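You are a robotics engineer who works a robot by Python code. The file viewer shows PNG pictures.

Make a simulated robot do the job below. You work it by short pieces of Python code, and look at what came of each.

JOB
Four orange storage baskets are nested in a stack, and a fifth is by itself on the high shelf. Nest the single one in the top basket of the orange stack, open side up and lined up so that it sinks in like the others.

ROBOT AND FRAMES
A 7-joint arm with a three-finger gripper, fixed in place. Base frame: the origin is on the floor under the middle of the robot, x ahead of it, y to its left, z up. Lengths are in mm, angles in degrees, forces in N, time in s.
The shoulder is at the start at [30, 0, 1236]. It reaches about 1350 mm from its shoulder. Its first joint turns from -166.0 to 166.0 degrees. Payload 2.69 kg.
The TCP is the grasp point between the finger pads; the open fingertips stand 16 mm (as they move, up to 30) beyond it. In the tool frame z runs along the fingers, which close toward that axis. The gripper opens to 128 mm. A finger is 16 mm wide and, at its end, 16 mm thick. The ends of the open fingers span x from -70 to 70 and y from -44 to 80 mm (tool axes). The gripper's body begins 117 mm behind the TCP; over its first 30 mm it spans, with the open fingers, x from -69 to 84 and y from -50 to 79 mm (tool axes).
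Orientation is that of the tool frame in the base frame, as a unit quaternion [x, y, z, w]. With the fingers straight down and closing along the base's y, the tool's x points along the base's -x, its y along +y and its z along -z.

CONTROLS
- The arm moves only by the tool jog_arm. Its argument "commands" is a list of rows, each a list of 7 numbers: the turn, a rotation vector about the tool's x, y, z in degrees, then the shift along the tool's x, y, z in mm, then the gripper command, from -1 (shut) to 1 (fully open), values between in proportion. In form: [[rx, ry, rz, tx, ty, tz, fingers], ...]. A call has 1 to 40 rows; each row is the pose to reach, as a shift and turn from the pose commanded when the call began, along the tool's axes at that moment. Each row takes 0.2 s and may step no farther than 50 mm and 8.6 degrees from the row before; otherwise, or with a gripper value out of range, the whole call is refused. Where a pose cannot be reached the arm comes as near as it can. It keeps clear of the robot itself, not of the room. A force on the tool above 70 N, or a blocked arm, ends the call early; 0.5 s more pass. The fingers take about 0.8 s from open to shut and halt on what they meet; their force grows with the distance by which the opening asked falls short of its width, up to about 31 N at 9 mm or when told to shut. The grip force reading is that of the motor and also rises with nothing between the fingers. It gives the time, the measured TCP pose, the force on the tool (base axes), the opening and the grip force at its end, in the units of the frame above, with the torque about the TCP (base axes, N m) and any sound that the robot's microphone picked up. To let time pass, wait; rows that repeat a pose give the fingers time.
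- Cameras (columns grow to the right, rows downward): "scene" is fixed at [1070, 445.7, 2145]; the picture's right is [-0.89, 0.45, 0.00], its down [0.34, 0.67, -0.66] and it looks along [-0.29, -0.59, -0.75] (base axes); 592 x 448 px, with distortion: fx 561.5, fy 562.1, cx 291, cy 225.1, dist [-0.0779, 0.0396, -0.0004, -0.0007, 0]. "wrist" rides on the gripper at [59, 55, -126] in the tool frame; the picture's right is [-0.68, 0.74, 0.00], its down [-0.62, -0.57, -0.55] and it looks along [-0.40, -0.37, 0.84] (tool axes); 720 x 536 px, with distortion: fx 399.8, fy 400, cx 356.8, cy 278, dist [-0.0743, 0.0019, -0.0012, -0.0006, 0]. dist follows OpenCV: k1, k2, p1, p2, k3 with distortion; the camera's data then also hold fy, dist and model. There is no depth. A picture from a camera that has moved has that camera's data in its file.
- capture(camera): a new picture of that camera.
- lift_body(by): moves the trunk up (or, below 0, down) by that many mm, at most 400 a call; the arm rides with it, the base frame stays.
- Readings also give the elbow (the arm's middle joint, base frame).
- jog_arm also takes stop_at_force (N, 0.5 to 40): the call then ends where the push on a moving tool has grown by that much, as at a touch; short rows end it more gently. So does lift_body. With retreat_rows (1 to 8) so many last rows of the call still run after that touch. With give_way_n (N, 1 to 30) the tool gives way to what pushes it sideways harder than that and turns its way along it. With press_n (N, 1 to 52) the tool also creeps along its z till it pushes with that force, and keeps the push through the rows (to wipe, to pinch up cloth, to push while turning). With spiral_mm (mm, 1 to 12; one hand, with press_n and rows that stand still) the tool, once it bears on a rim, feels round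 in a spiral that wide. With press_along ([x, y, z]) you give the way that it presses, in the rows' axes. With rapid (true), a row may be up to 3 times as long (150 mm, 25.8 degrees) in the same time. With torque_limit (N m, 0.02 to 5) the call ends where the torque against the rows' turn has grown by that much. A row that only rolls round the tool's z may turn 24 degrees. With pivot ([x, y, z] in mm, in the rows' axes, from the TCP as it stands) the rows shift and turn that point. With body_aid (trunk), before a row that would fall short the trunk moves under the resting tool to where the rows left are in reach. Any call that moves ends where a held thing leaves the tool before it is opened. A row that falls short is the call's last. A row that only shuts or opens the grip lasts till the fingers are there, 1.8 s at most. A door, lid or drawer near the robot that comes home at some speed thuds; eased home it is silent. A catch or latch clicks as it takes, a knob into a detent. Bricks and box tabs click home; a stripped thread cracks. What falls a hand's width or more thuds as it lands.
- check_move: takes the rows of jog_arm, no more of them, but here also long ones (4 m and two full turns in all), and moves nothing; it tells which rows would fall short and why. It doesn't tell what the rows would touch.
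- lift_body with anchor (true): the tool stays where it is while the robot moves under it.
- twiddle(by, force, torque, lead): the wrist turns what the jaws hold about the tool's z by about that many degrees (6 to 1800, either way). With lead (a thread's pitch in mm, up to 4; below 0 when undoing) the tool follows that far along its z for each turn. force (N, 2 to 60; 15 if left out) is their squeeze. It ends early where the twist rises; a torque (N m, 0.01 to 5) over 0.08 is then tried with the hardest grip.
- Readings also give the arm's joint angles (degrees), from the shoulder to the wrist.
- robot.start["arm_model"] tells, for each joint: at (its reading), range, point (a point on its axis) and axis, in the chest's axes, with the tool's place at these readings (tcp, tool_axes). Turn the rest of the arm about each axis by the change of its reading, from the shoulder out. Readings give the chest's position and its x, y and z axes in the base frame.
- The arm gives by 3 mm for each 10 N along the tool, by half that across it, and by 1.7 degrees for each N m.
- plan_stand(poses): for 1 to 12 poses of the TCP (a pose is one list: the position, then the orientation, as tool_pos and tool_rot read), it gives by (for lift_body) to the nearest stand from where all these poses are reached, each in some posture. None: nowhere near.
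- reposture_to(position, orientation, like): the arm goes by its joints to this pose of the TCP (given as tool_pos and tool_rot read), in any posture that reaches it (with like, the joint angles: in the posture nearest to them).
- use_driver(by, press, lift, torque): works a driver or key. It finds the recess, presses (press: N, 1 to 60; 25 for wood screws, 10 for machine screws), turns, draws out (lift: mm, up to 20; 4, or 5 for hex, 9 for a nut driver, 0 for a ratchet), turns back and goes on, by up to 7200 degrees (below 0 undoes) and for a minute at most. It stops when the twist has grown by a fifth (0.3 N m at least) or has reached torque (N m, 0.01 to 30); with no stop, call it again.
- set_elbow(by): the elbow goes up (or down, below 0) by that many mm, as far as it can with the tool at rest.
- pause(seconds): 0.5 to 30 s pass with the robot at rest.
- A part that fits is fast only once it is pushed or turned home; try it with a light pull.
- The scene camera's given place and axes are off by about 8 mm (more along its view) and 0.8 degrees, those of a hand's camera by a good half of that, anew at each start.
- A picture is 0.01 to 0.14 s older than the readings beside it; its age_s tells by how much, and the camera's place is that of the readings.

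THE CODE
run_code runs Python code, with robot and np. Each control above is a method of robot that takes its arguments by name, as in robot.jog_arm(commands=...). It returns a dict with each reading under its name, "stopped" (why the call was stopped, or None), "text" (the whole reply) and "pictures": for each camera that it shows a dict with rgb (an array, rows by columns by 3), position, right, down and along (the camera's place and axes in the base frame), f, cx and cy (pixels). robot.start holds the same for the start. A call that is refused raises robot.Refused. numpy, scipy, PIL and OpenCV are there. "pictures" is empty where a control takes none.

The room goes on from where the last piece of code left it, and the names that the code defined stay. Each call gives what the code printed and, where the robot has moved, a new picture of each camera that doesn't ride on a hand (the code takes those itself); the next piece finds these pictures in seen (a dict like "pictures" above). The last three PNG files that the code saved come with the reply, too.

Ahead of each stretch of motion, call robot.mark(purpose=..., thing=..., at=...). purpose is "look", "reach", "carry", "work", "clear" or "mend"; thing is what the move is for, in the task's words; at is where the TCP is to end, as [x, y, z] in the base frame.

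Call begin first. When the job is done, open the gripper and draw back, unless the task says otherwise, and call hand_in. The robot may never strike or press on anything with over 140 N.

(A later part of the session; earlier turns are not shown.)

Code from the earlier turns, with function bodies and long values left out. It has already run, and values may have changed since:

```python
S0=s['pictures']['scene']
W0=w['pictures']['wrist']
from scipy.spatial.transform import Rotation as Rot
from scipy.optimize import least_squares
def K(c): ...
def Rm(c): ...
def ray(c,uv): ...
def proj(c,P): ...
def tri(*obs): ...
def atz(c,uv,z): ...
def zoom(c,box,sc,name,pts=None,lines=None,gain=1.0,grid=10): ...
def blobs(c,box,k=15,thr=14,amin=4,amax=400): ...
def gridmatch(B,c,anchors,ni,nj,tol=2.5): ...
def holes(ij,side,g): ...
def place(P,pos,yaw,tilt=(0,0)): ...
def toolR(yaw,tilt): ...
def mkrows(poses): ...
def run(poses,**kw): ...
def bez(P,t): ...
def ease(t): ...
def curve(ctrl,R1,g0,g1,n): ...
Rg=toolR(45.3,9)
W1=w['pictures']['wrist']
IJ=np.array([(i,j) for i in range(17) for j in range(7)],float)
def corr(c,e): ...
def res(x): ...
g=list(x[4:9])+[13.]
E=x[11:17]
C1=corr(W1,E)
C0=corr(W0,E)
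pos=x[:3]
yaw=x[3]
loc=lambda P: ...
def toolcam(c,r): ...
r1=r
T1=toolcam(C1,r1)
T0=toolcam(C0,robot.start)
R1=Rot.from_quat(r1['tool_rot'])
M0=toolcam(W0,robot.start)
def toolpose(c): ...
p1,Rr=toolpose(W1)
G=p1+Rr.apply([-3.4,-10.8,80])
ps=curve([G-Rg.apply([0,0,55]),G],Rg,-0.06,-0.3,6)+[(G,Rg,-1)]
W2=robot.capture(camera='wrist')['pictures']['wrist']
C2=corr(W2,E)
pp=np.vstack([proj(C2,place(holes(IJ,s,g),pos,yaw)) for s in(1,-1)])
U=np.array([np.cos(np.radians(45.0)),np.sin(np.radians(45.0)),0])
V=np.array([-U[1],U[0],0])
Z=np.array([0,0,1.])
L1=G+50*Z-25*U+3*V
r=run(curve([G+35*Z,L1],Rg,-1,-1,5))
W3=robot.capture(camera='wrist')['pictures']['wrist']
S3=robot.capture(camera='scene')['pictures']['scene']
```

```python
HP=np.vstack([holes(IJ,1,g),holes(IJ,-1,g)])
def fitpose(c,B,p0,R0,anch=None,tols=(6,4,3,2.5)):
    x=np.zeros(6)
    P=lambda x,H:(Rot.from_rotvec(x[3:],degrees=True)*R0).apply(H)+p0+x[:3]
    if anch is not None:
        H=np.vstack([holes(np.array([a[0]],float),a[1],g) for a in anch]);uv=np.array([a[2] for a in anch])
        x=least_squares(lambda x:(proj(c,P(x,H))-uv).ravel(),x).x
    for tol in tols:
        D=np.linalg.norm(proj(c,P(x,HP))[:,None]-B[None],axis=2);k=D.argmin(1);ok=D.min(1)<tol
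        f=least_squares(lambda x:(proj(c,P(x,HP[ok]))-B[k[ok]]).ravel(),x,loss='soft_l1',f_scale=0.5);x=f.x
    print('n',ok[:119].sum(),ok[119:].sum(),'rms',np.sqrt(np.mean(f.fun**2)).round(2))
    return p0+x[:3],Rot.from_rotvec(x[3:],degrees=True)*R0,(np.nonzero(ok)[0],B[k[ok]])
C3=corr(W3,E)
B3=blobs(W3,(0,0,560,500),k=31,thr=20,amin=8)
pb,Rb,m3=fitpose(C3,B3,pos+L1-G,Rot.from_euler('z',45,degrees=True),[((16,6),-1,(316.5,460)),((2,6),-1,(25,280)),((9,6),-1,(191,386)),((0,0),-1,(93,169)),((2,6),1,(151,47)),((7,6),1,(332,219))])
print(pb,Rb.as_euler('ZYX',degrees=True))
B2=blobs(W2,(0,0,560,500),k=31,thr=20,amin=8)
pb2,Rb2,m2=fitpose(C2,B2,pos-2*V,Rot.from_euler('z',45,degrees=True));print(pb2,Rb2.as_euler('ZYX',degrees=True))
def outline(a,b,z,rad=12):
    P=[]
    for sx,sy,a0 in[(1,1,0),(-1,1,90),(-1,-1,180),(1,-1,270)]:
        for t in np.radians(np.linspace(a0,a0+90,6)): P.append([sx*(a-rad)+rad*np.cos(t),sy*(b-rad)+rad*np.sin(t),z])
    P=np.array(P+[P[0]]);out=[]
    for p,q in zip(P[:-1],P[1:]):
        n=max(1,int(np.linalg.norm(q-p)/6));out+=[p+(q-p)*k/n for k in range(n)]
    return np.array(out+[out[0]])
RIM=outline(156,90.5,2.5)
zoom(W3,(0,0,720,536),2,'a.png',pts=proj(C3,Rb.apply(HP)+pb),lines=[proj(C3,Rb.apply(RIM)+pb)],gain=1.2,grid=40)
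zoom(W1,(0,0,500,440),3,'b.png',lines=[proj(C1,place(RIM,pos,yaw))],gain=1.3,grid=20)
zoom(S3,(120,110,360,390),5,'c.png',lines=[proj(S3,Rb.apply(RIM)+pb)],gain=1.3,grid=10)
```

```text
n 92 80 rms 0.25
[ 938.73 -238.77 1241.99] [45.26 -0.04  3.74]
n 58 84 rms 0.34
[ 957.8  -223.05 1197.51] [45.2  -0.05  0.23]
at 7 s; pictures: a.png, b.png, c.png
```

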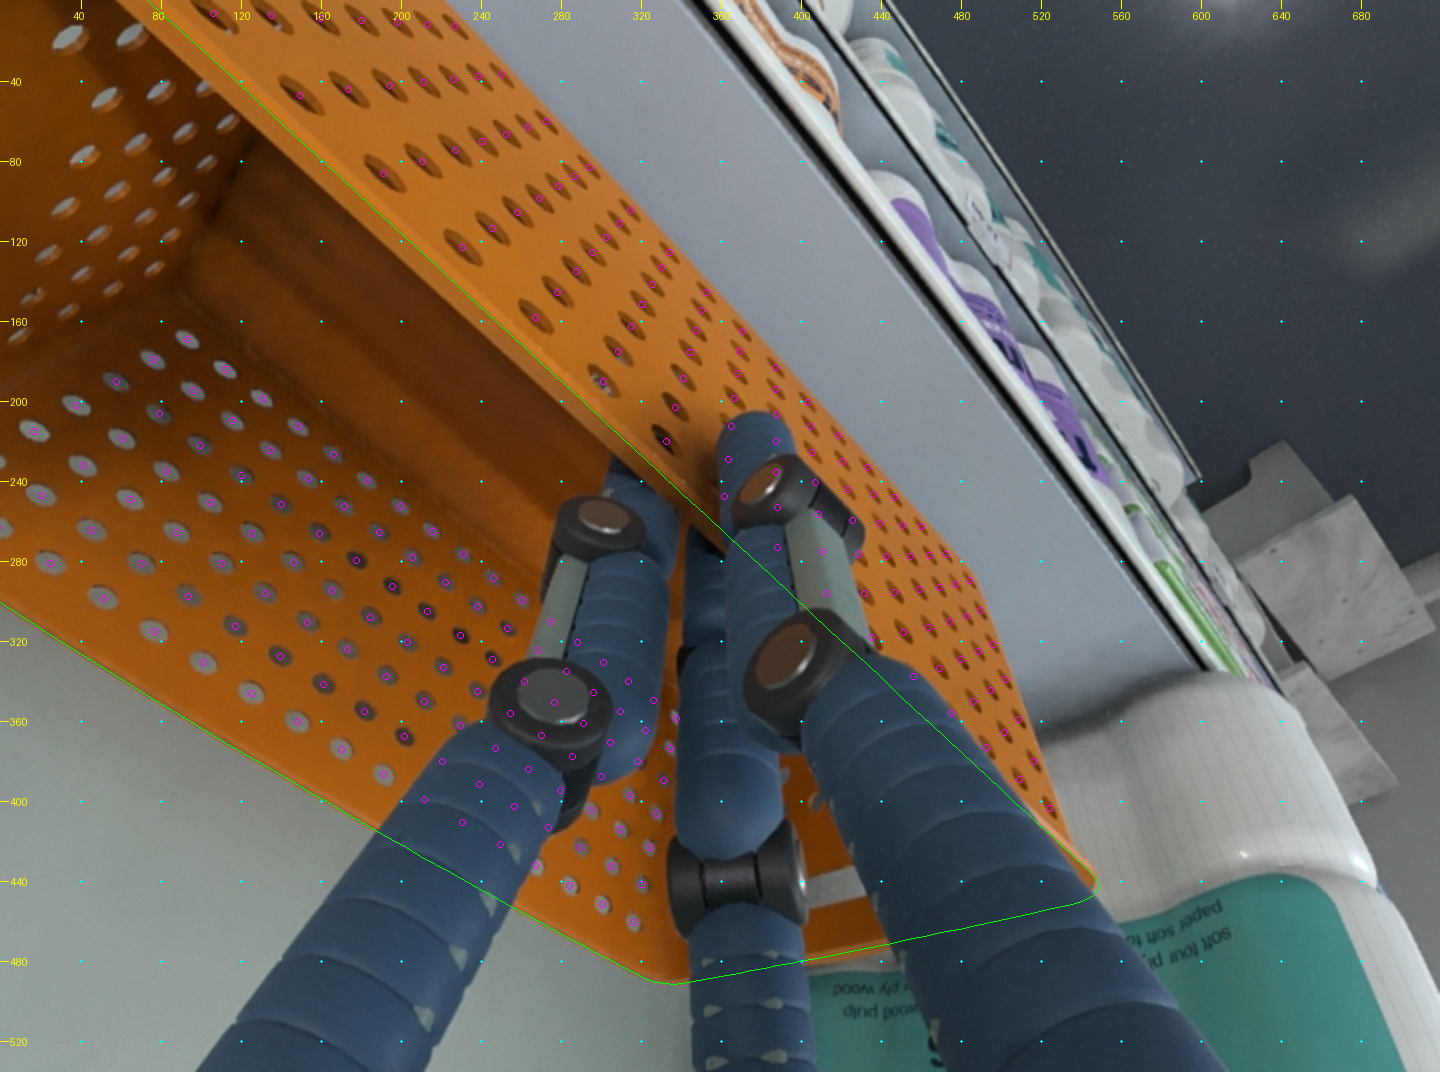

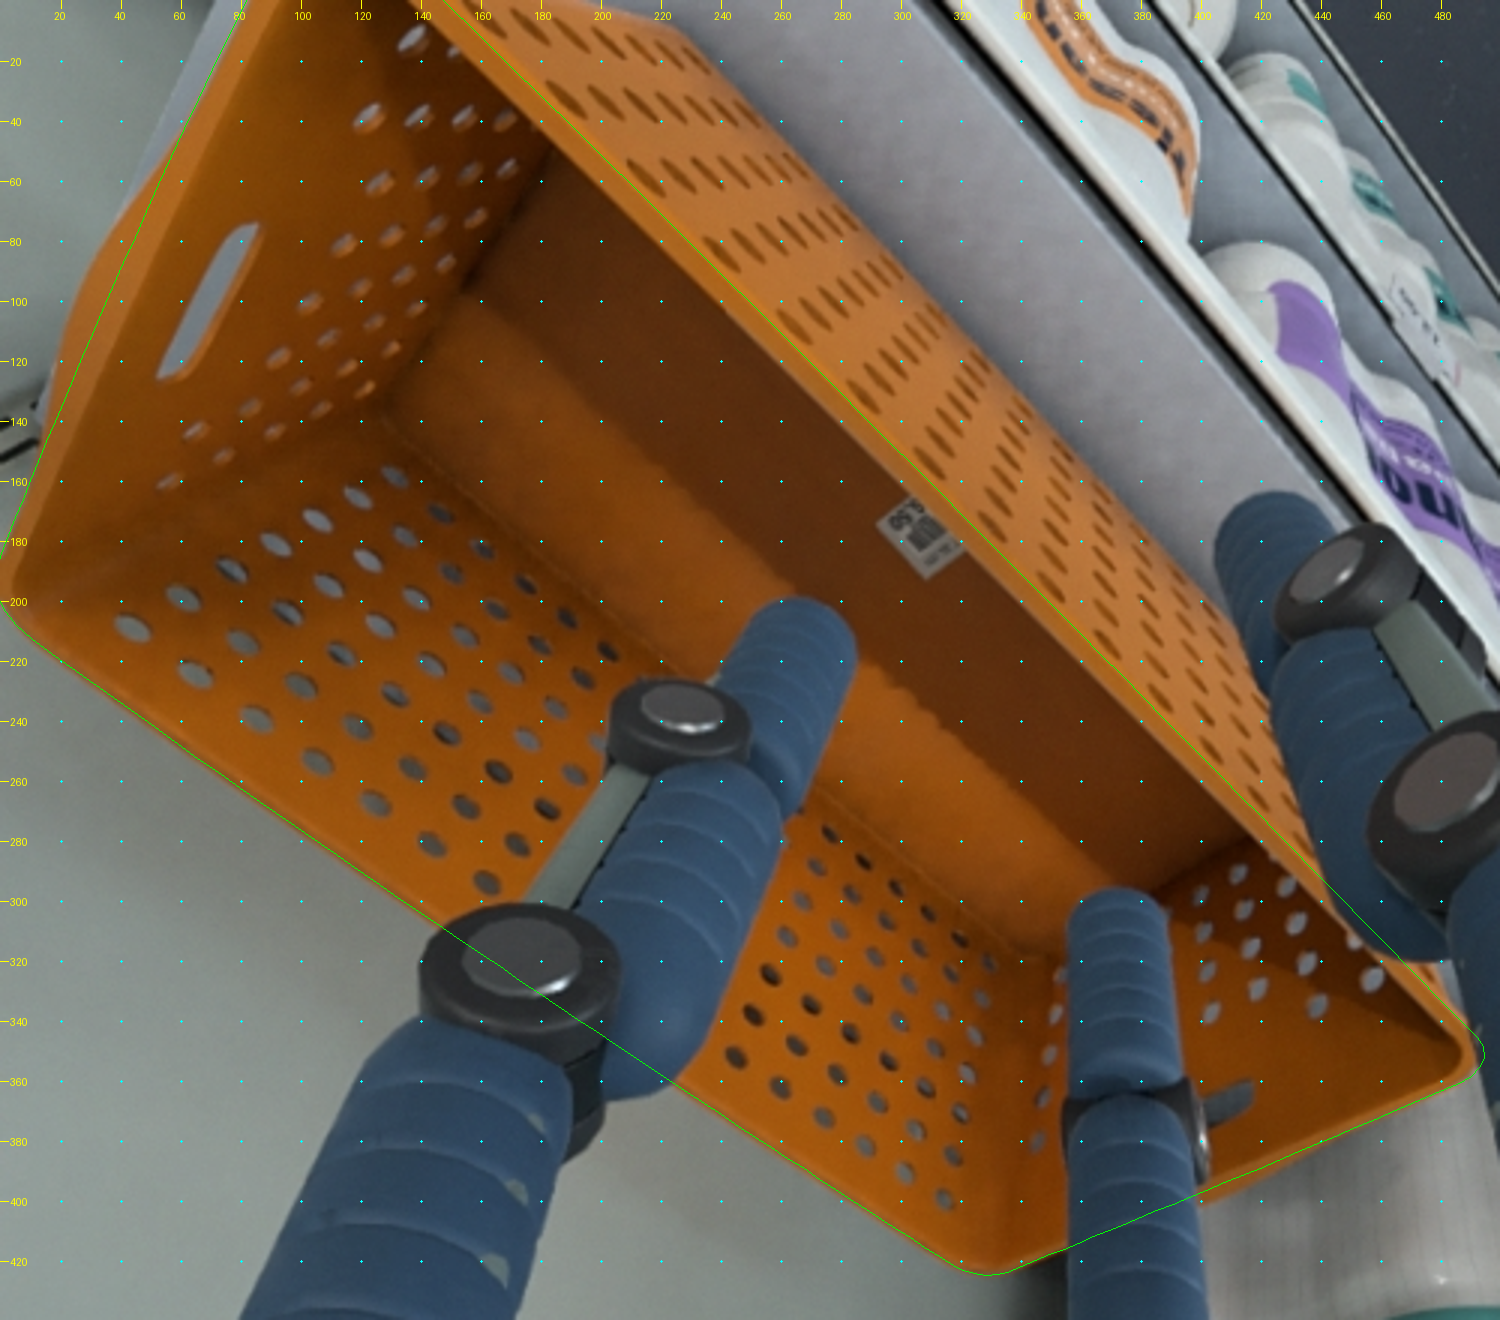

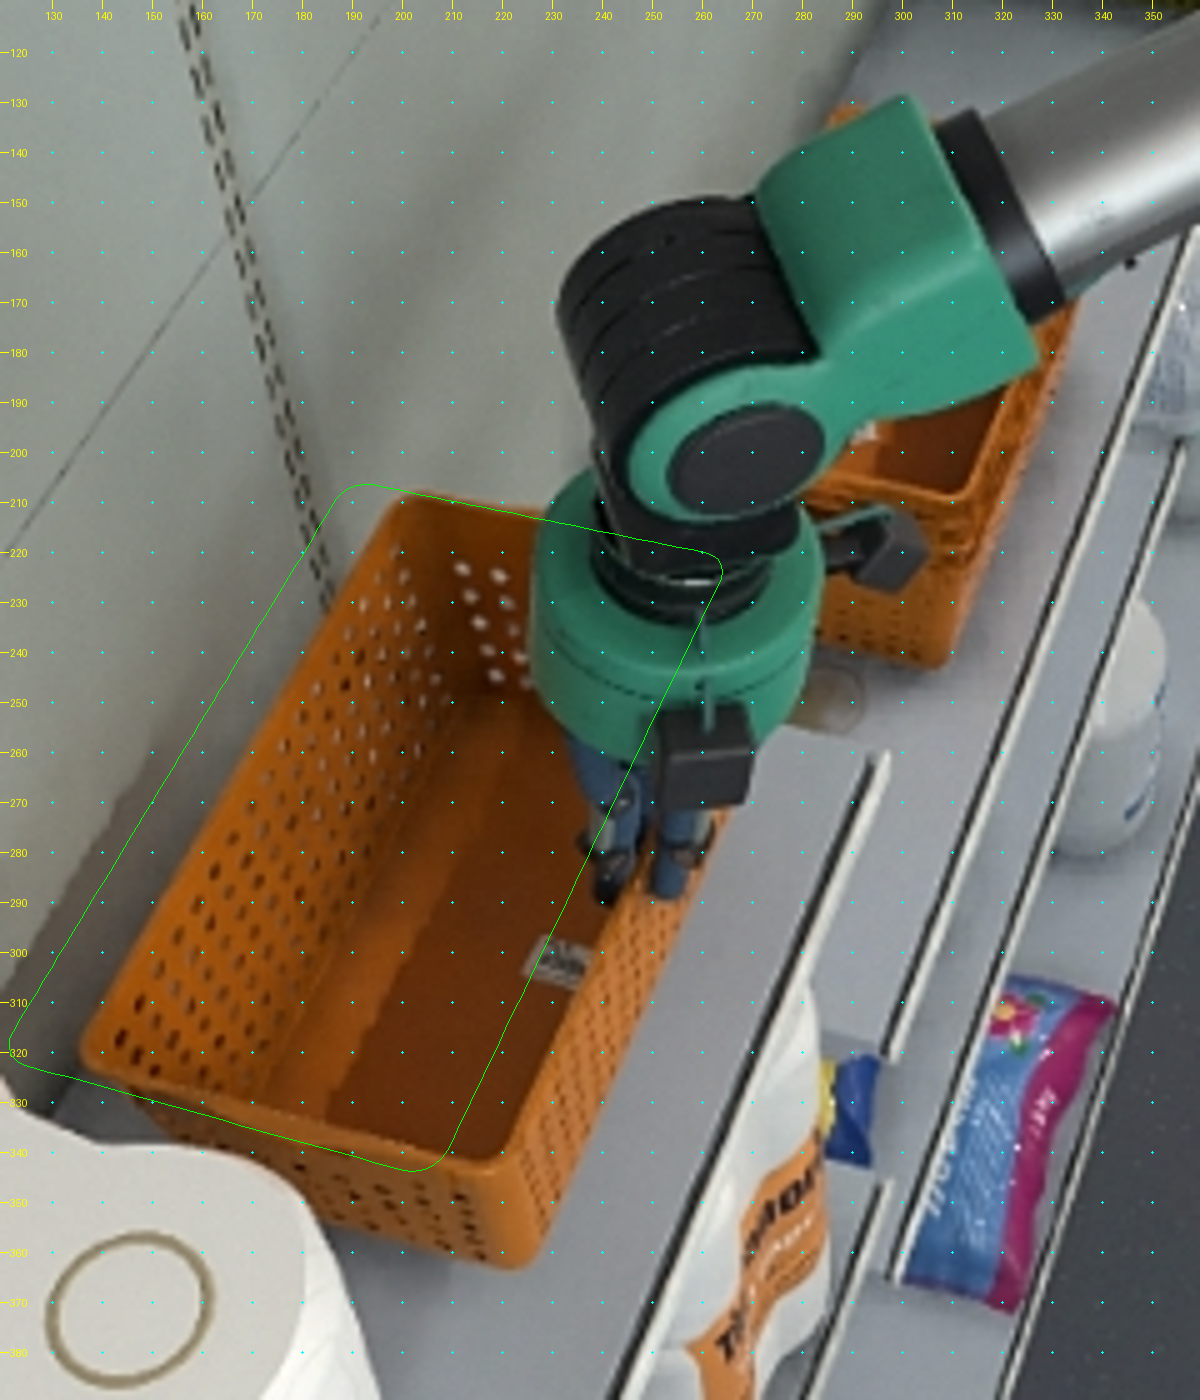

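```python
RIM=outline(155.5,90.3,2.5,14)
def edist(poly,pts):
    a=poly[:-1];d=poly[1:]-a;out=[]
    for p in np.array(pts,float):
        t=np.clip(((p-a)*d).sum(1)/np.maximum((d*d).sum(1),1e-9),0,1);q=a+d*t[:,None];D=np.linalg.norm(q-p,axis=1);k=D.argmin()
        out.append(D[k]*np.sign(d[k,0]*(p-q[k])[1]-d[k,1]*(p-q[k])[0]))
    return np.array(out)
def zz(pts,x0,y0,sc): return [(u/sc+x0-.5,v/sc+y0-.5) for u,v in pts]
eS0=zz([(490,120),(390,300),(250,545),(90,825),(540,90),(660,112),(985,202),(1030,245),(450,1018),(610,1072),(672,1030),(850,630)],125,215,7)
eS3=zz([(385,515),(240,755),(90,1015),(415,490),(470,500),(80,1050),(110,1078),(440,1168),(470,1172),(520,1130),(600,965)],120,110,5)
eSt=zz([(420,118),(330,295),(220,505),(140,650),(455,100),(560,115),(880,185),(908,215),(133,675),(170,708),(280,738),(560,800),(640,815),(685,760),(790,510)],240,120,9)
eWt=zz([(240,692),(450,703),(690,714),(520,375),(590,378),(20,352),(645,420),(660,470),(716,670)],0,200,4)
hWt=zz([(686,680),(650,678),(612,676),(577,675),(541,673),(506,671),(471,669),(437,667),(402,665),(367,663),(333,661),(299,659),(265,657)],0,200,4)
hij=np.array([(16-k,6) for k in range(13)],float)
def tips(p,R,gap,z):
    Rr=gap/2+8;return p+R.apply([[0,Rr,z],[-.866*Rr,-.5*Rr,z],[.866*Rr,-.5*Rr,z]])
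tp0=tips(*toolpose(W0),128,8);tp1=tips(*toolpose(W1),59,21)
uv0=zz([(563,957),(148,762),(518,607)],350,120,7);uv1=zz([(727,991),(527,1013),(600,856)],150,130,6)
ties=[((296.5,260),(316.5,325)),((283,249),(224,280)),((402.5,391),(263,8)),((289.5,195.5),(125.5,307))]
def res(x):
    c=corr(S0,x[:6]);sp=x[6:9];sy=x[9]
    r=[edist(proj(c,place(RIM,pos,yaw)),eS0),edist(proj(c,Rb.apply(RIM)+pb),eS3),edist(proj(c,place(RIM,sp,sy)),eSt),
       edist(proj(C0,place(RIM,sp,sy)),eWt),(proj(C0,place(holes(hij,-1,g),sp,sy))-hWt).ravel(),
       (proj(c,tp0)-uv0).ravel(),(proj(c,tp1)-uv1).ravel(),np.array([tri((c,a),(C0,b))[1][0] for a,b in ties])*0,x[:3]/1.6,x[3:6]/16]
    res.r=r;return np.concatenate(r)
f2=least_squares(res,[0,1,0,0,0,0,520,-635,1005,45.5],loss='soft_l1',f_scale=0.7);print(f2.x);res(f2.x)
for a in res.r: print(a.round(1))
ES=f2.x[:6];SC=corr(S0,ES);sp=f2.x[6:9];sy=f2.x[9]
for a,b in ties: P,e=tri((SC,a),(C0,b));print(P,loc(P),e)
print('stack local',loc(sp))
zoom(S0,(120,110,360,390),5,'c.png',lines=[proj(SC,place(RIM,pos,yaw)),proj(SC,place(RIM,sp,sy))],gain=1.3,grid=10)
zoom(W0,(0,200,340,400),4,'a.png',pts=proj(C0,place(holes(IJ,-1,g),sp,sy)),lines=[proj(C0,place(RIM,sp-k*20.5*Z,sy)) for k in(0,3)],gain=1.3,grid=0)
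```

```text
[   0.58    0.38   -0.56  -12.35  -13.41  -11.78  513.59 -660.62  980.62
   44.55]
[-0.3 -0.7 -0.6 -0.4  0.2  1.3  0.3  1.2 -1.3 -0.6  0.  -0. ]
[-0.4  0.7  0.8  0.7  0.4 -0.1  0.2  0.4 -0.1 -0.3  0.6]
[ 0.3 -0.  -0.1  0.3  0.1  0.5  0.3 -0.4  0.2  0.5  0.9  0.3  0.4  0.1
  0.1]
[1.2 0.6 0.  0.2 0.2 0.2 0.5 0.7 0.2]
[ 0.2  0.1  0.2  0.2  0.6  0.2  0.4 -0.   0.5  0.   0.3  0.   0.2  0.
 -0.   0.  -0.  -0.   0.  -0.  -0.1 -0.1 -0.2 -0.1 -0.2 -0.1]
[-0.1 -0.3  0.4  0.   0.   0.4]
[ 0.3 -0.6  0.4 -0.6  0.2 -0.8]
[0. 0. 0. 0.]
[ 0.4  0.2 -0.3]
[-0.8 -0.8 -0.7]
[ 712.76 -289.66 1078.58] [-219.67  124.74 -117.71] [0.0, 0.0]
[ 646.78 -508.17  830.69] [-420.89   16.98 -365.6 ] [2.6, 2.6]
[ 287.47 -210.     49.47] [ -463.9    481.92 -1146.82] [3.0, 3.0]
[ 545.35 -667.73  869.21] [-605.46  -24.03 -327.08] [0.1, 0.1]
stack local [-622.88    3.46 -215.67]
at 7 s; pictures: c.png, a.png
```

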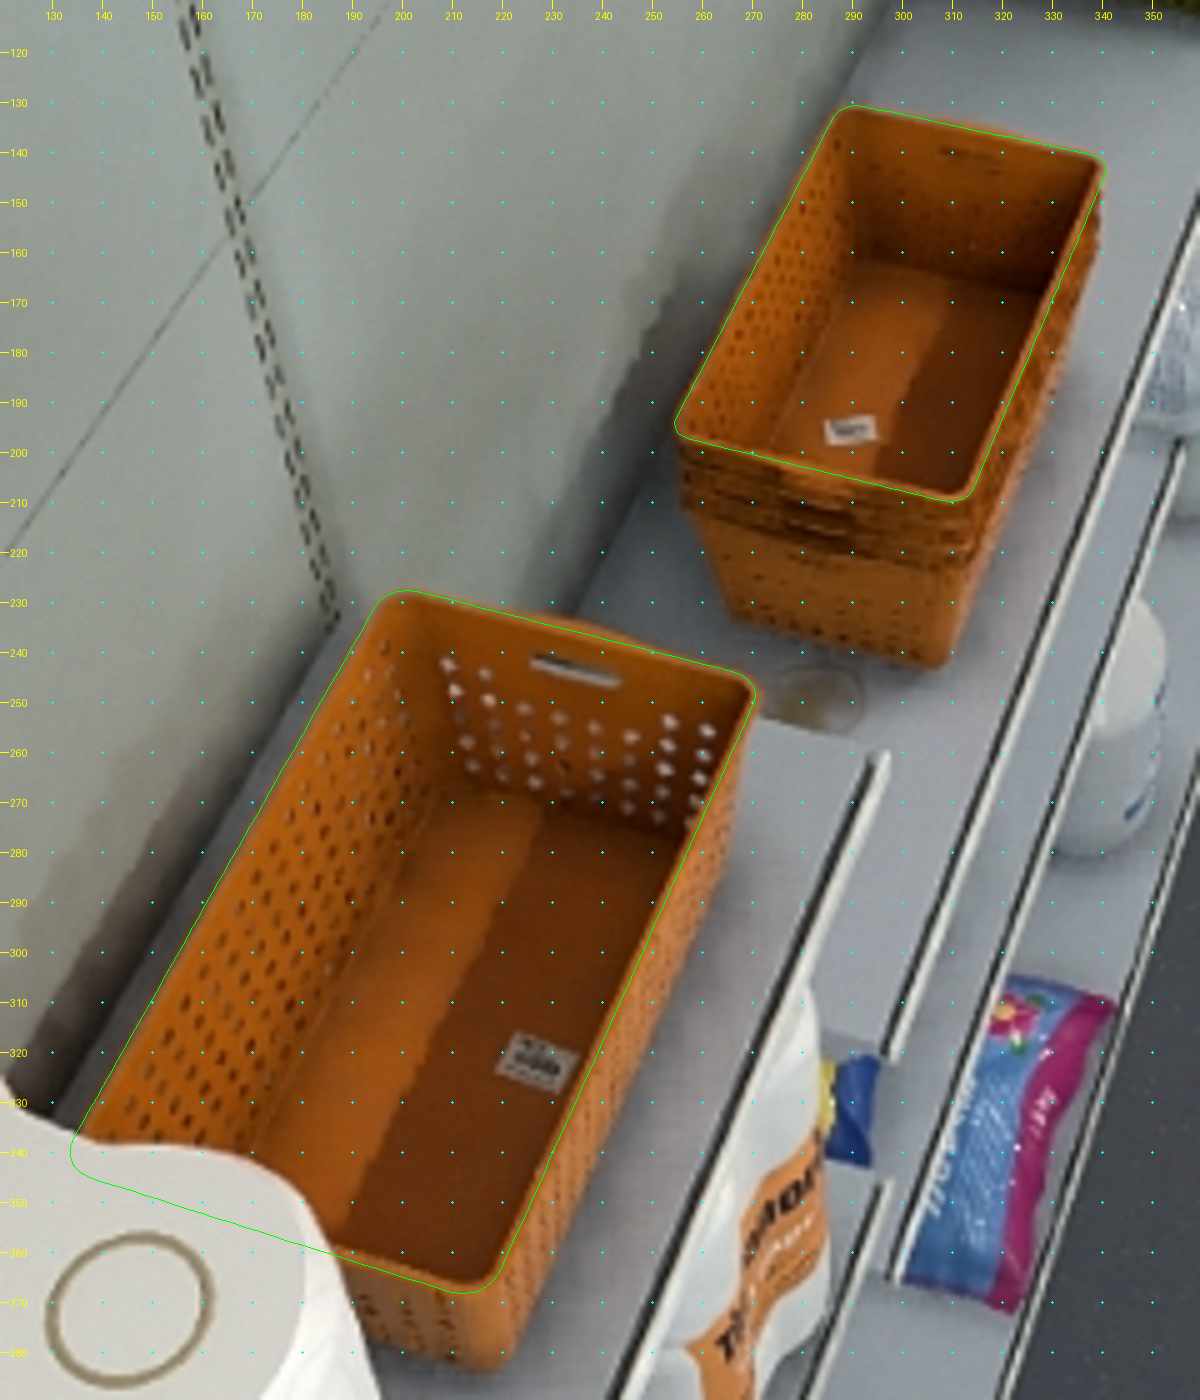

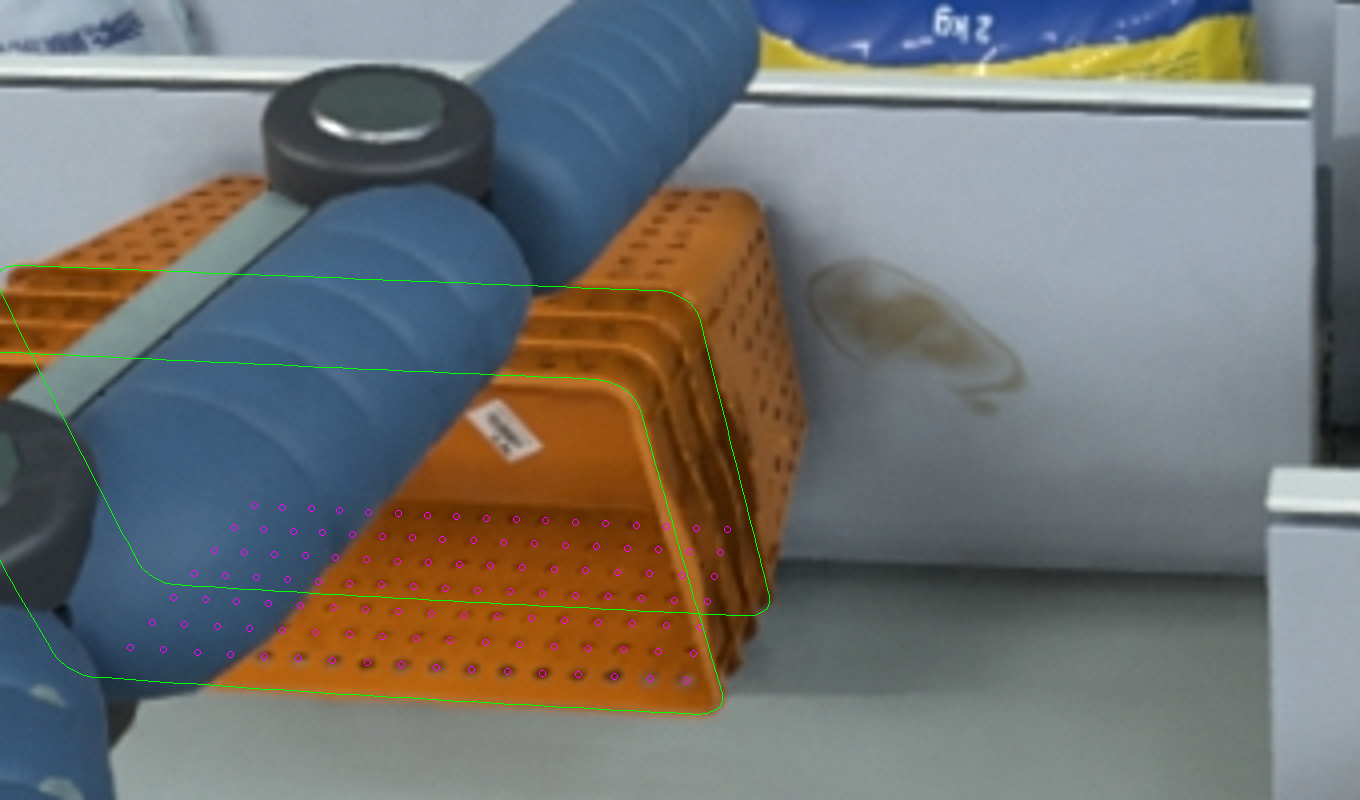

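```python
p3,R3=toolpose(W3)
hb=R3.inv().apply(pb-p3);hR=R3.inv()*Rb
def toolfor(p,R):
    Rt=R*hR.inv();return p-Rt.apply(hb),Rt
Rs=Rot.from_euler('z',sy,degrees=True)
H,RH=toolfor(sp+155*Z,Rs);Fin,_=toolfor(sp+30*Z,Rs);print(H,Fin)
ps=curve([L1-275*U+25*Z,np.r_[H[:2],L1[2]+20],H],RH,-1,-1,22)
for p,_,_ in ps: print(loc(p),end=' ')
print('green',[loc(atz(SC,uv,803)) for uv in[(307,102),(375,114)]])
ck=robot.check_move(commands=mkrows(ps))['text'];print(ck)
if 'every row is in reach' in ck:
    robot.mark(purpose='carry',thing='single orange basket',at=[float(a) for a in Fin])
    r=run(ps)
    W4=robot.capture(camera='wrist')['pictures']['wrist'];print(toolpose(W4)[0])
    S4=robot.capture(camera='scene')['pictures']['scene']
    C4=corr(W4,E);p4,R4=toolpose(W4)
    pb4,Rb4,_=fitpose(C4,blobs(W4,(0,0,560,500),k=31,thr=20,amin=8),p4+R4.apply(hb),R4*hR);print(pb4,Rb4.as_euler('ZYX',degrees=True))
    zoom(W4,(0,0,720,536),2,'a.png',lines=[proj(C4,place(RIM,sp,sy))],gain=1.2,grid=40)
    zoom(S4,(220,50,400,260),6,'c.png',lines=[proj(SC,Rb4.apply(RIM)+pb4),proj(SC,place(RIM,sp,sy))],gain=1.3,grid=10)
```

```text
[ 452.35 -598.08 1138.01] [ 452.35 -598.08 1013.01]
[-28.43  89.51  54.01] [-39.6   89.51  54.99] [-57.32  89.53  56.48] [-80.88  89.55  58.29] [-109.57   89.58   60.26] [-142.64   89.63   62.17] [-179.4    89.69   63.83] [-219.09   89.76   65.01] [-260.99   89.85   65.48] [-304.36   89.96   65.01] [-348.42   90.07   63.34] [-392.4    90.19   60.22] [-435.49   90.32   55.33] [-476.81   90.46   48.36] [-515.37   90.59   38.94] [-550.03   90.71   26.66] [-579.3    90.82   11.23] [-601.36   90.9    -7.1 ] [-614.75   90.96  -26.47] [-620.43   90.98  -43.27] [-621.82   90.99  -54.38] [-621.91   90.99  -58.28] green [array([-1166.  ,  -138.44,  -393.29]), array([-1173.75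,   132.67,  -393.29])]
every row is in reach
time: 11.6
tool_pos: [454.4, -596.9, 1136.6]
tool_rot: [-0.378, 0.919, -0.103, 0.043]
contact_force: [0.7, -0.5, -1.6]
moment: [0.1, 0.11, 0.02]
finger_gap: 11.6
grasp_force: 31.0
joint angles: [55.4, 8.5, 30.0, 90.5, 3.4, 38.3, -102.6]
elbow: [170.4, -204.4, 1694.7]
joints allow a turn about the tool's z of: [270.0, -70.0]
trunk travel left (down, up): [-183.0, 167.0]
chest position: [-0.2, 1.0, 1234.6]
chest axes: [[1.0, 0.0002, 0.0], [-0.0002, 1.0, 0.0], [0.0, 0.0, 1.0]]
cmd [ 452.35 -598.08 1138.01] [-0.3768, 0.9195, -0.1036, 0.0417]
[ 453.14 -597.81 1138.81]
n 83 82 rms 0.44
[ 514.41 -660.3  1136.62] [44.59  0.2   0.2 ]
at 12 s; pictures: scene, a.png, c.png
```

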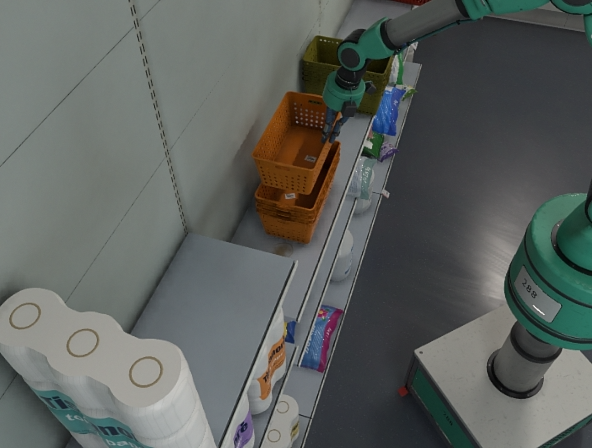

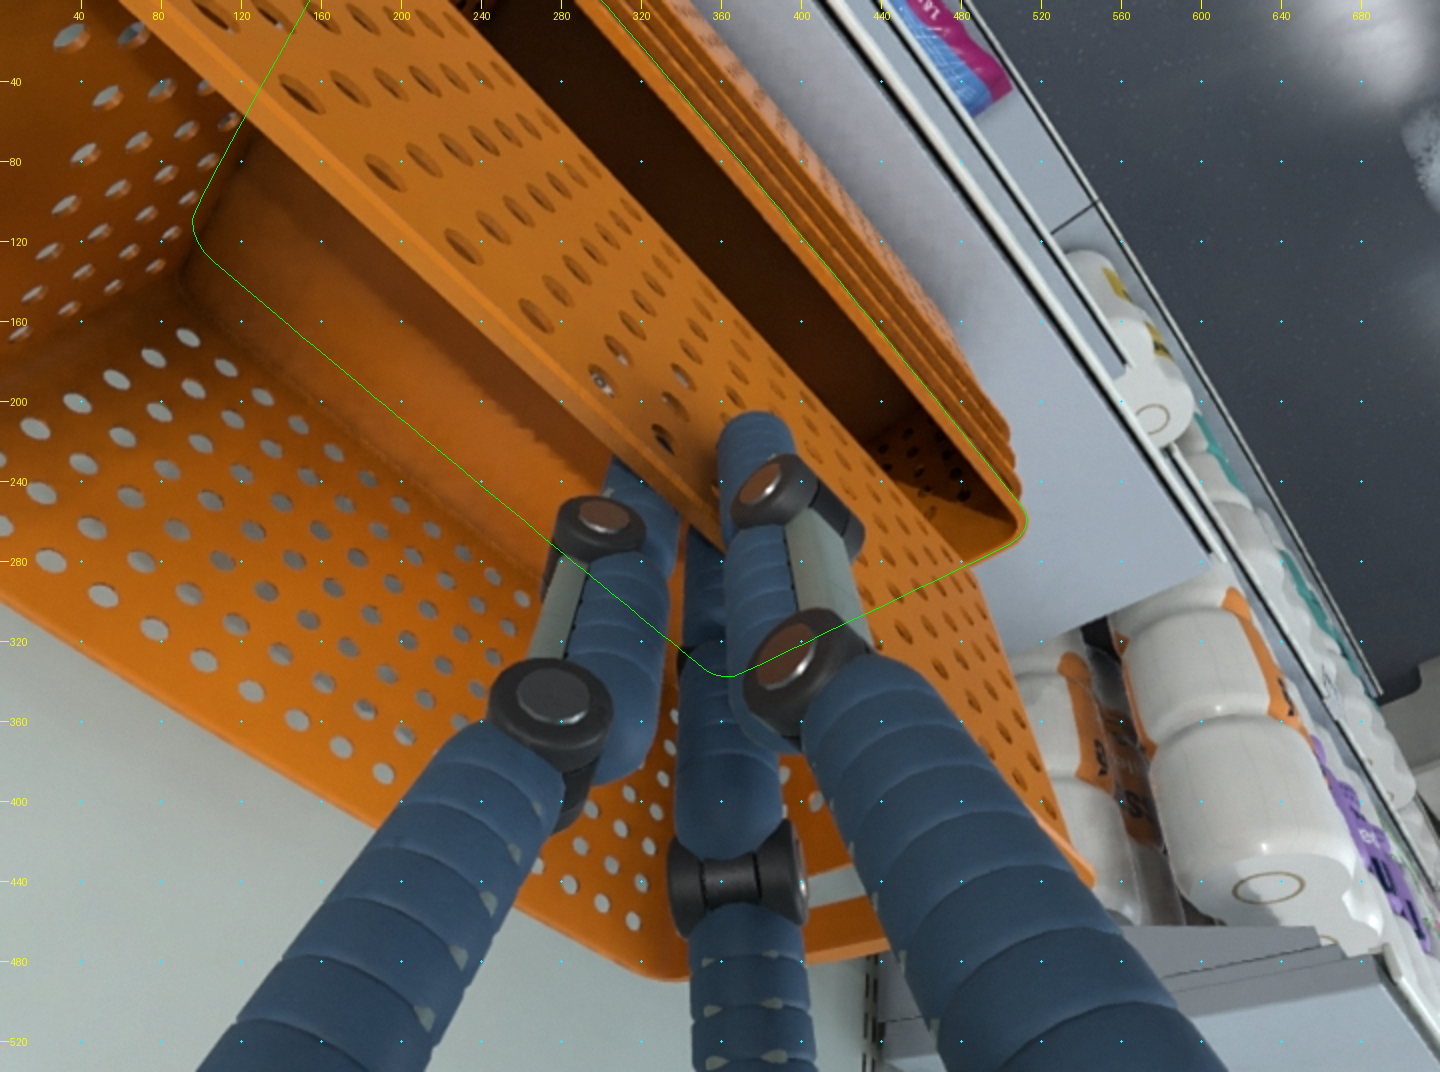

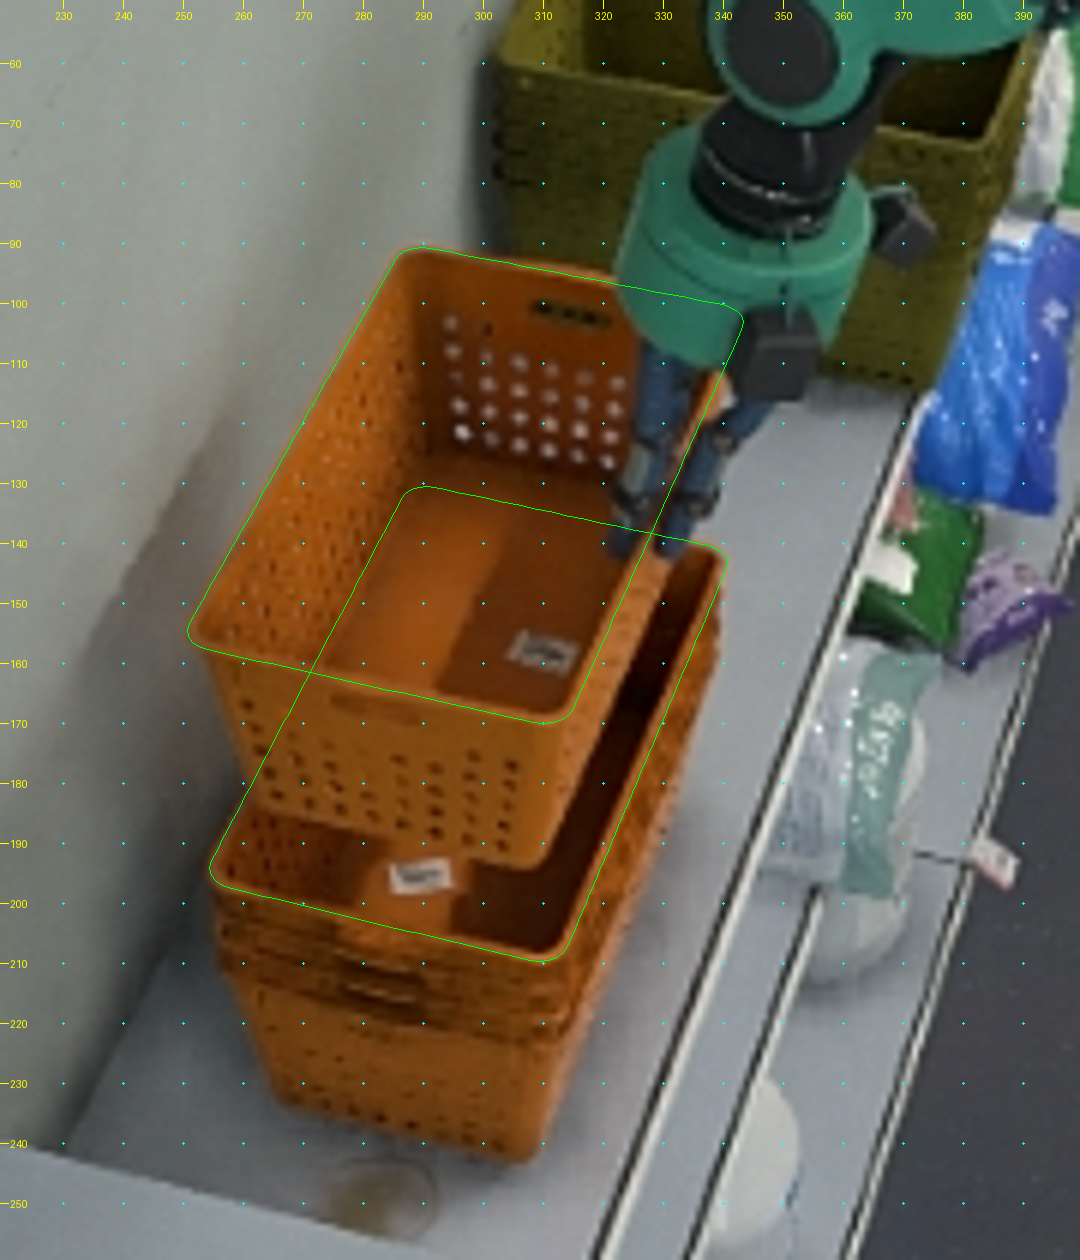

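```python
D1=H-105*Z+np.array([-0.6,-0.3,0])
r=run(curve([D1],RH,-1,-1,8))
W5=robot.capture(camera='wrist')['pictures']['wrist'];print(toolpose(W5)[0])
S5=robot.capture(camera='scene')['pictures']['scene']
C5=corr(W5,E);p5,R5=toolpose(W5)
pb5,Rb5,_=fitpose(C5,blobs(W5,(0,0,560,500),k=31,thr=20,amin=8),p5+R5.apply(hb),R5*hR);print(pb5,pb5-sp,Rb5.as_euler('ZYX',degrees=True))
zoom(W5,(160,0,600,460),3,'a.png',lines=[proj(C5,place(RIM,sp-k*21*Z,sy)) for k in(0,1,2,3)],gain=1.3,grid=20)
zoom(S5,(220,70,400,260),6,'c.png',gain=1.3,grid=10)
```

```text
time: 13.7
tool_pos: [452.7, -596.7, 1030.4]
tool_rot: [-0.378, 0.919, -0.103, 0.043]
contact_force: [0.5, -0.1, -1.6]
moment: [0.11, 0.09, -0.01]
finger_gap: 11.6
grasp_force: 31.2
joint angles: [55.5, 13.5, 34.5, 90.4, 4.5, 29.0, -103.9]
elbow: [197.7, -246.8, 1654.5]
joints allow a turn about the tool's z of: [270.0, -60.0]
trunk travel left (down, up): [-183.0, 167.0]
chest position: [-0.1, 0.7, 1234.6]
chest axes: [[1.0, 0.0002, -0.0002], [-0.0002, 1.0, 0.0003], [0.0002, -0.0003, 1.0]]
cmd [ 451.75 -598.38 1033.01] [-0.3768, 0.9195, -0.1036, 0.0417]
[ 452.26 -598.03 1033.45]
n 22 84 rms 0.44
[ 513.67 -660.69 1031.29] [ 0.08 -0.06 50.67] [44.54  0.22  0.35]
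at 14 s; pictures: scene, a.png, c.png
```

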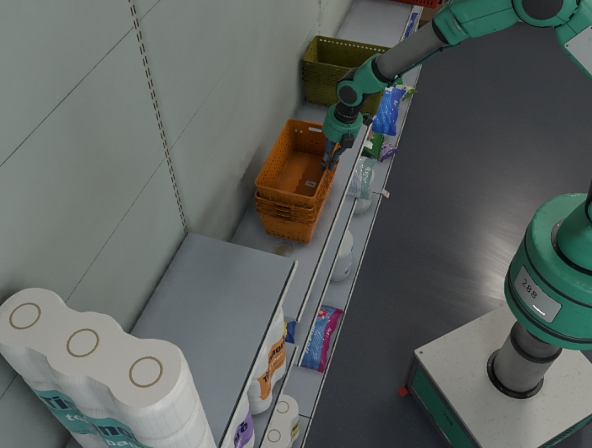

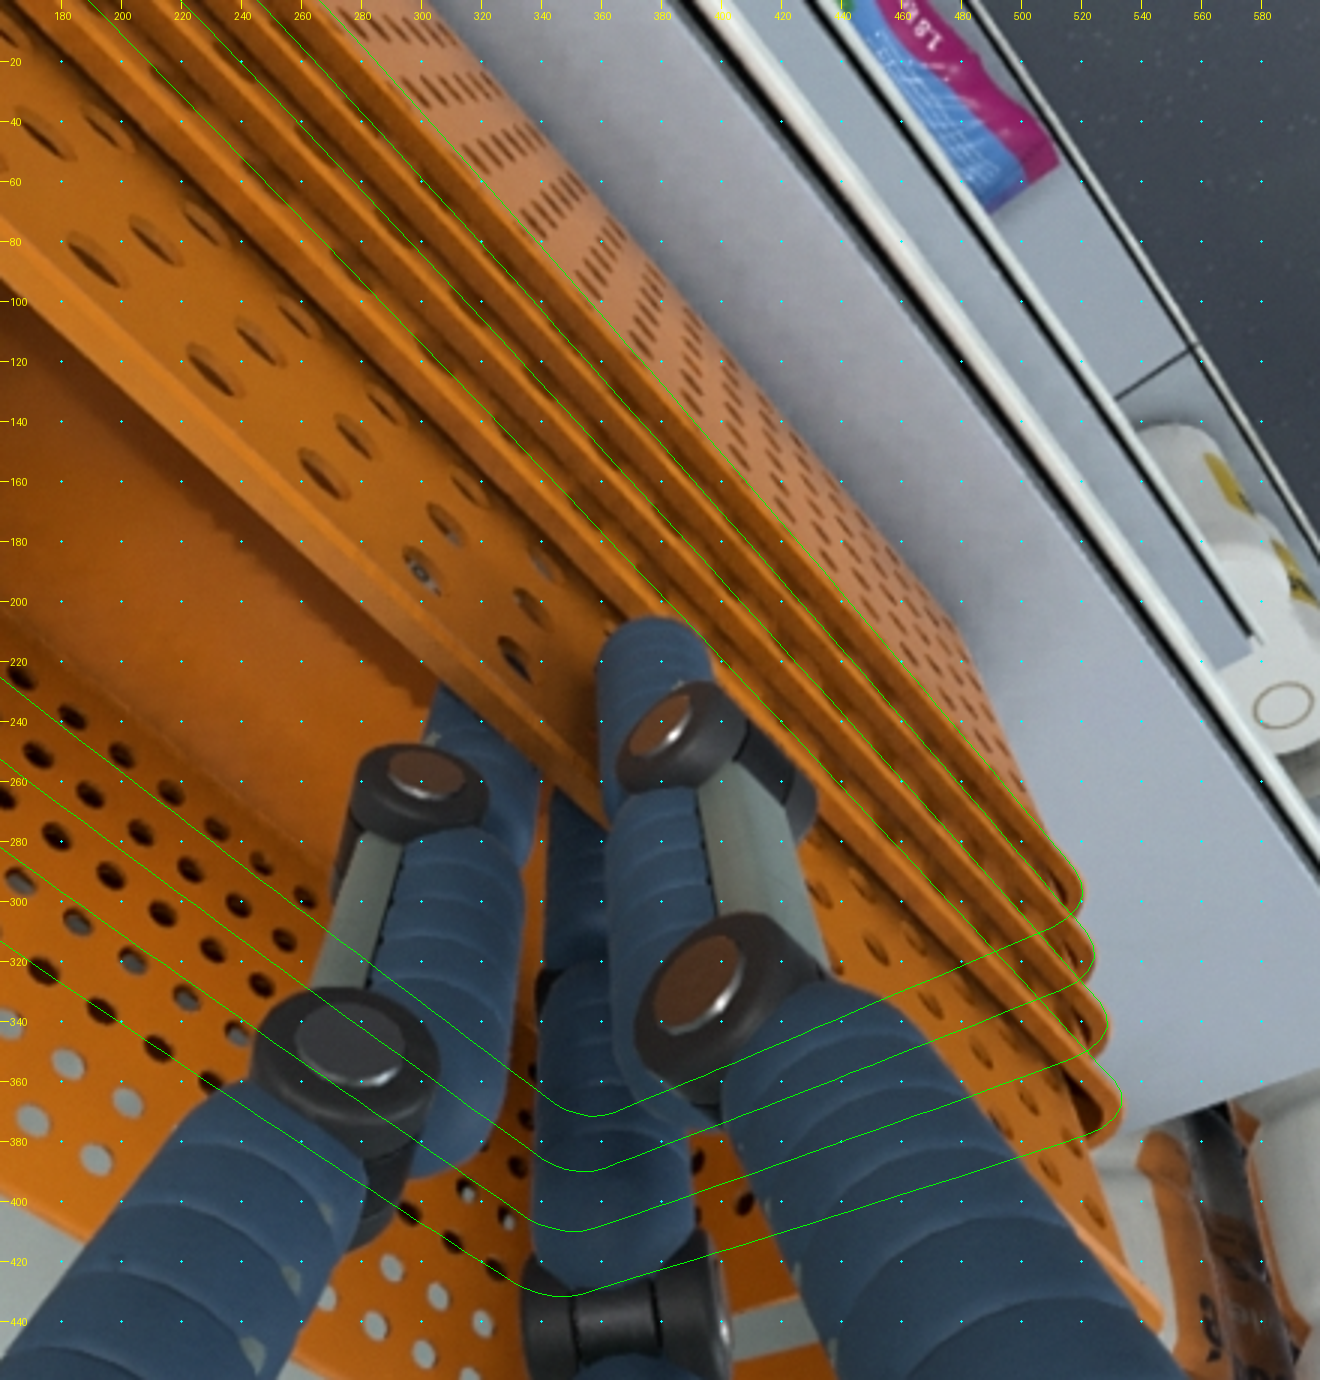

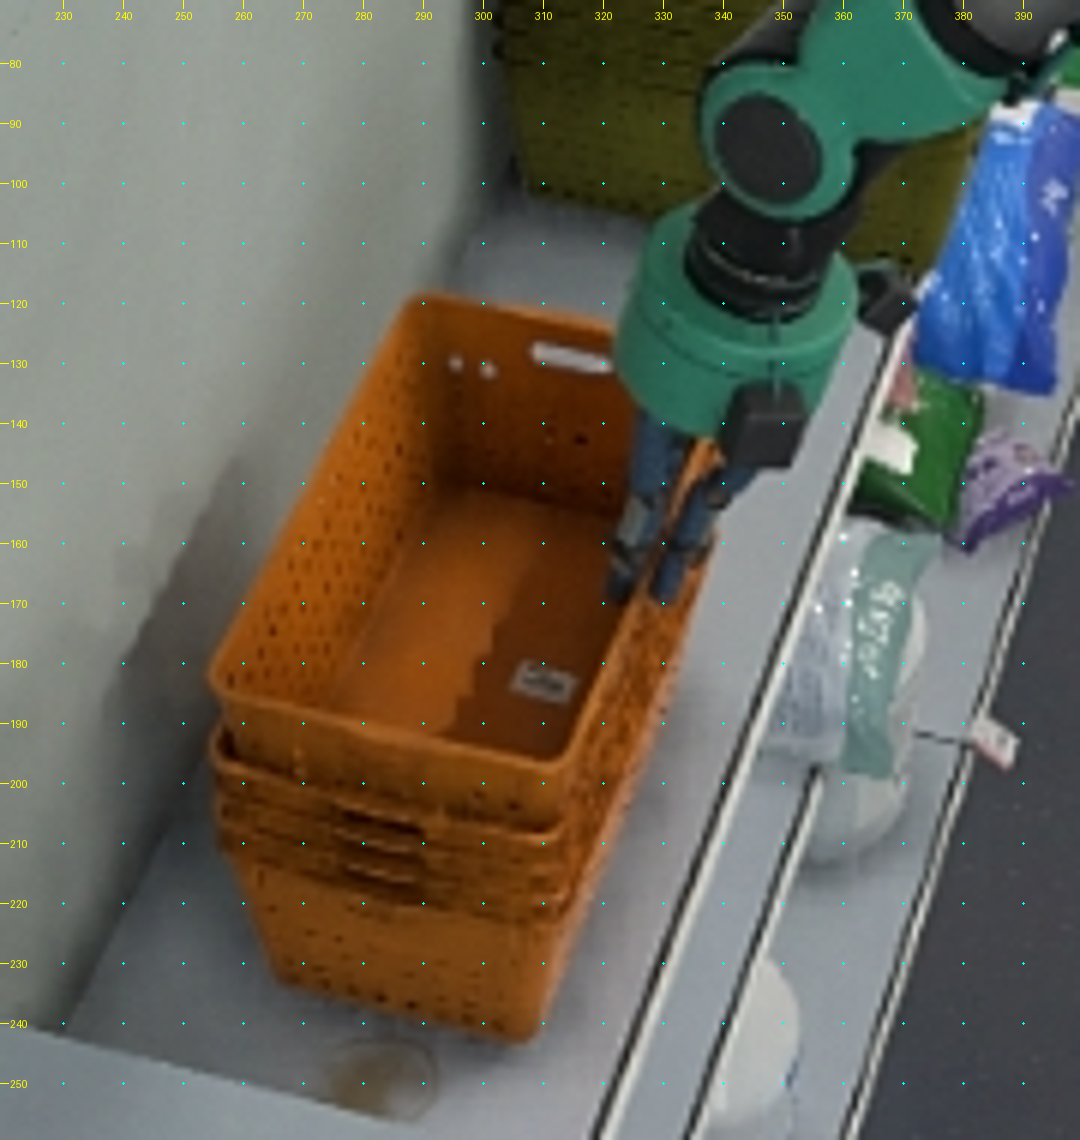

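```python
ps=[(D1-d*Z,RH,-1) for d in (4,9,13,16,18,19.5,21,22)]
r=run(ps,stop_at_force=3)
W6=robot.capture(camera='wrist')['pictures']['wrist'];print(toolpose(W6)[0])
C6=corr(W6,E);p6,R6=toolpose(W6)
pb6,Rb6,_=fitpose(C6,blobs(W6,(0,0,560,500),k=31,thr=20,amin=8),p6+R6.apply(hb),R6*hR);print(pb6,pb6-sp,Rb6.as_euler('ZYX',degrees=True))
zoom(W6,(160,0,600,460),3,'a.png',lines=[proj(C6,place(RIM,sp-k*21*Z,sy)) for k in(0,3)],gain=1.3,grid=20)
```

```text
time: 15.8
tool_pos: [453.2, -597.4, 1010.7]
tool_rot: [-0.379, 0.919, -0.103, 0.043]
contact_force: [-0.6, -0.5, -0.8]
moment: [0.07, 0.08, 0.02]
finger_gap: 11.6
grasp_force: 30.1
joint angles: [55.5, 14.7, 35.3, 90.1, 4.8, 27.4, -104.3]
elbow: [204.9, -255.0, 1644.1]
joints allow a turn about the tool's z of: [270.0, -60.0]
trunk travel left (down, up): [-183.0, 167.0]
chest position: [-0.2, 0.8, 1234.6]
chest axes: [[1.0, 0.0002, -0.0001], [-0.0002, 1.0, 0.0001], [0.0001, -0.0001, 1.0]]
stopped in row 8: the force on the tool changed by as much as was asked; the commanded pose now lies on the row's line, as far along as the tool got
cmd [ 453.2 -597.4 1010.7] [-0.3789, 0.9187, -0.103, 0.043]
[ 453.79 -598.35 1012.05]
n 11 82 rms 0.41
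[ 515.3  -660.69 1009.84] [ 1.71 -0.07 29.21] [44.8   0.24  0.42]
at 16 s; pictures: scene, a.png
```

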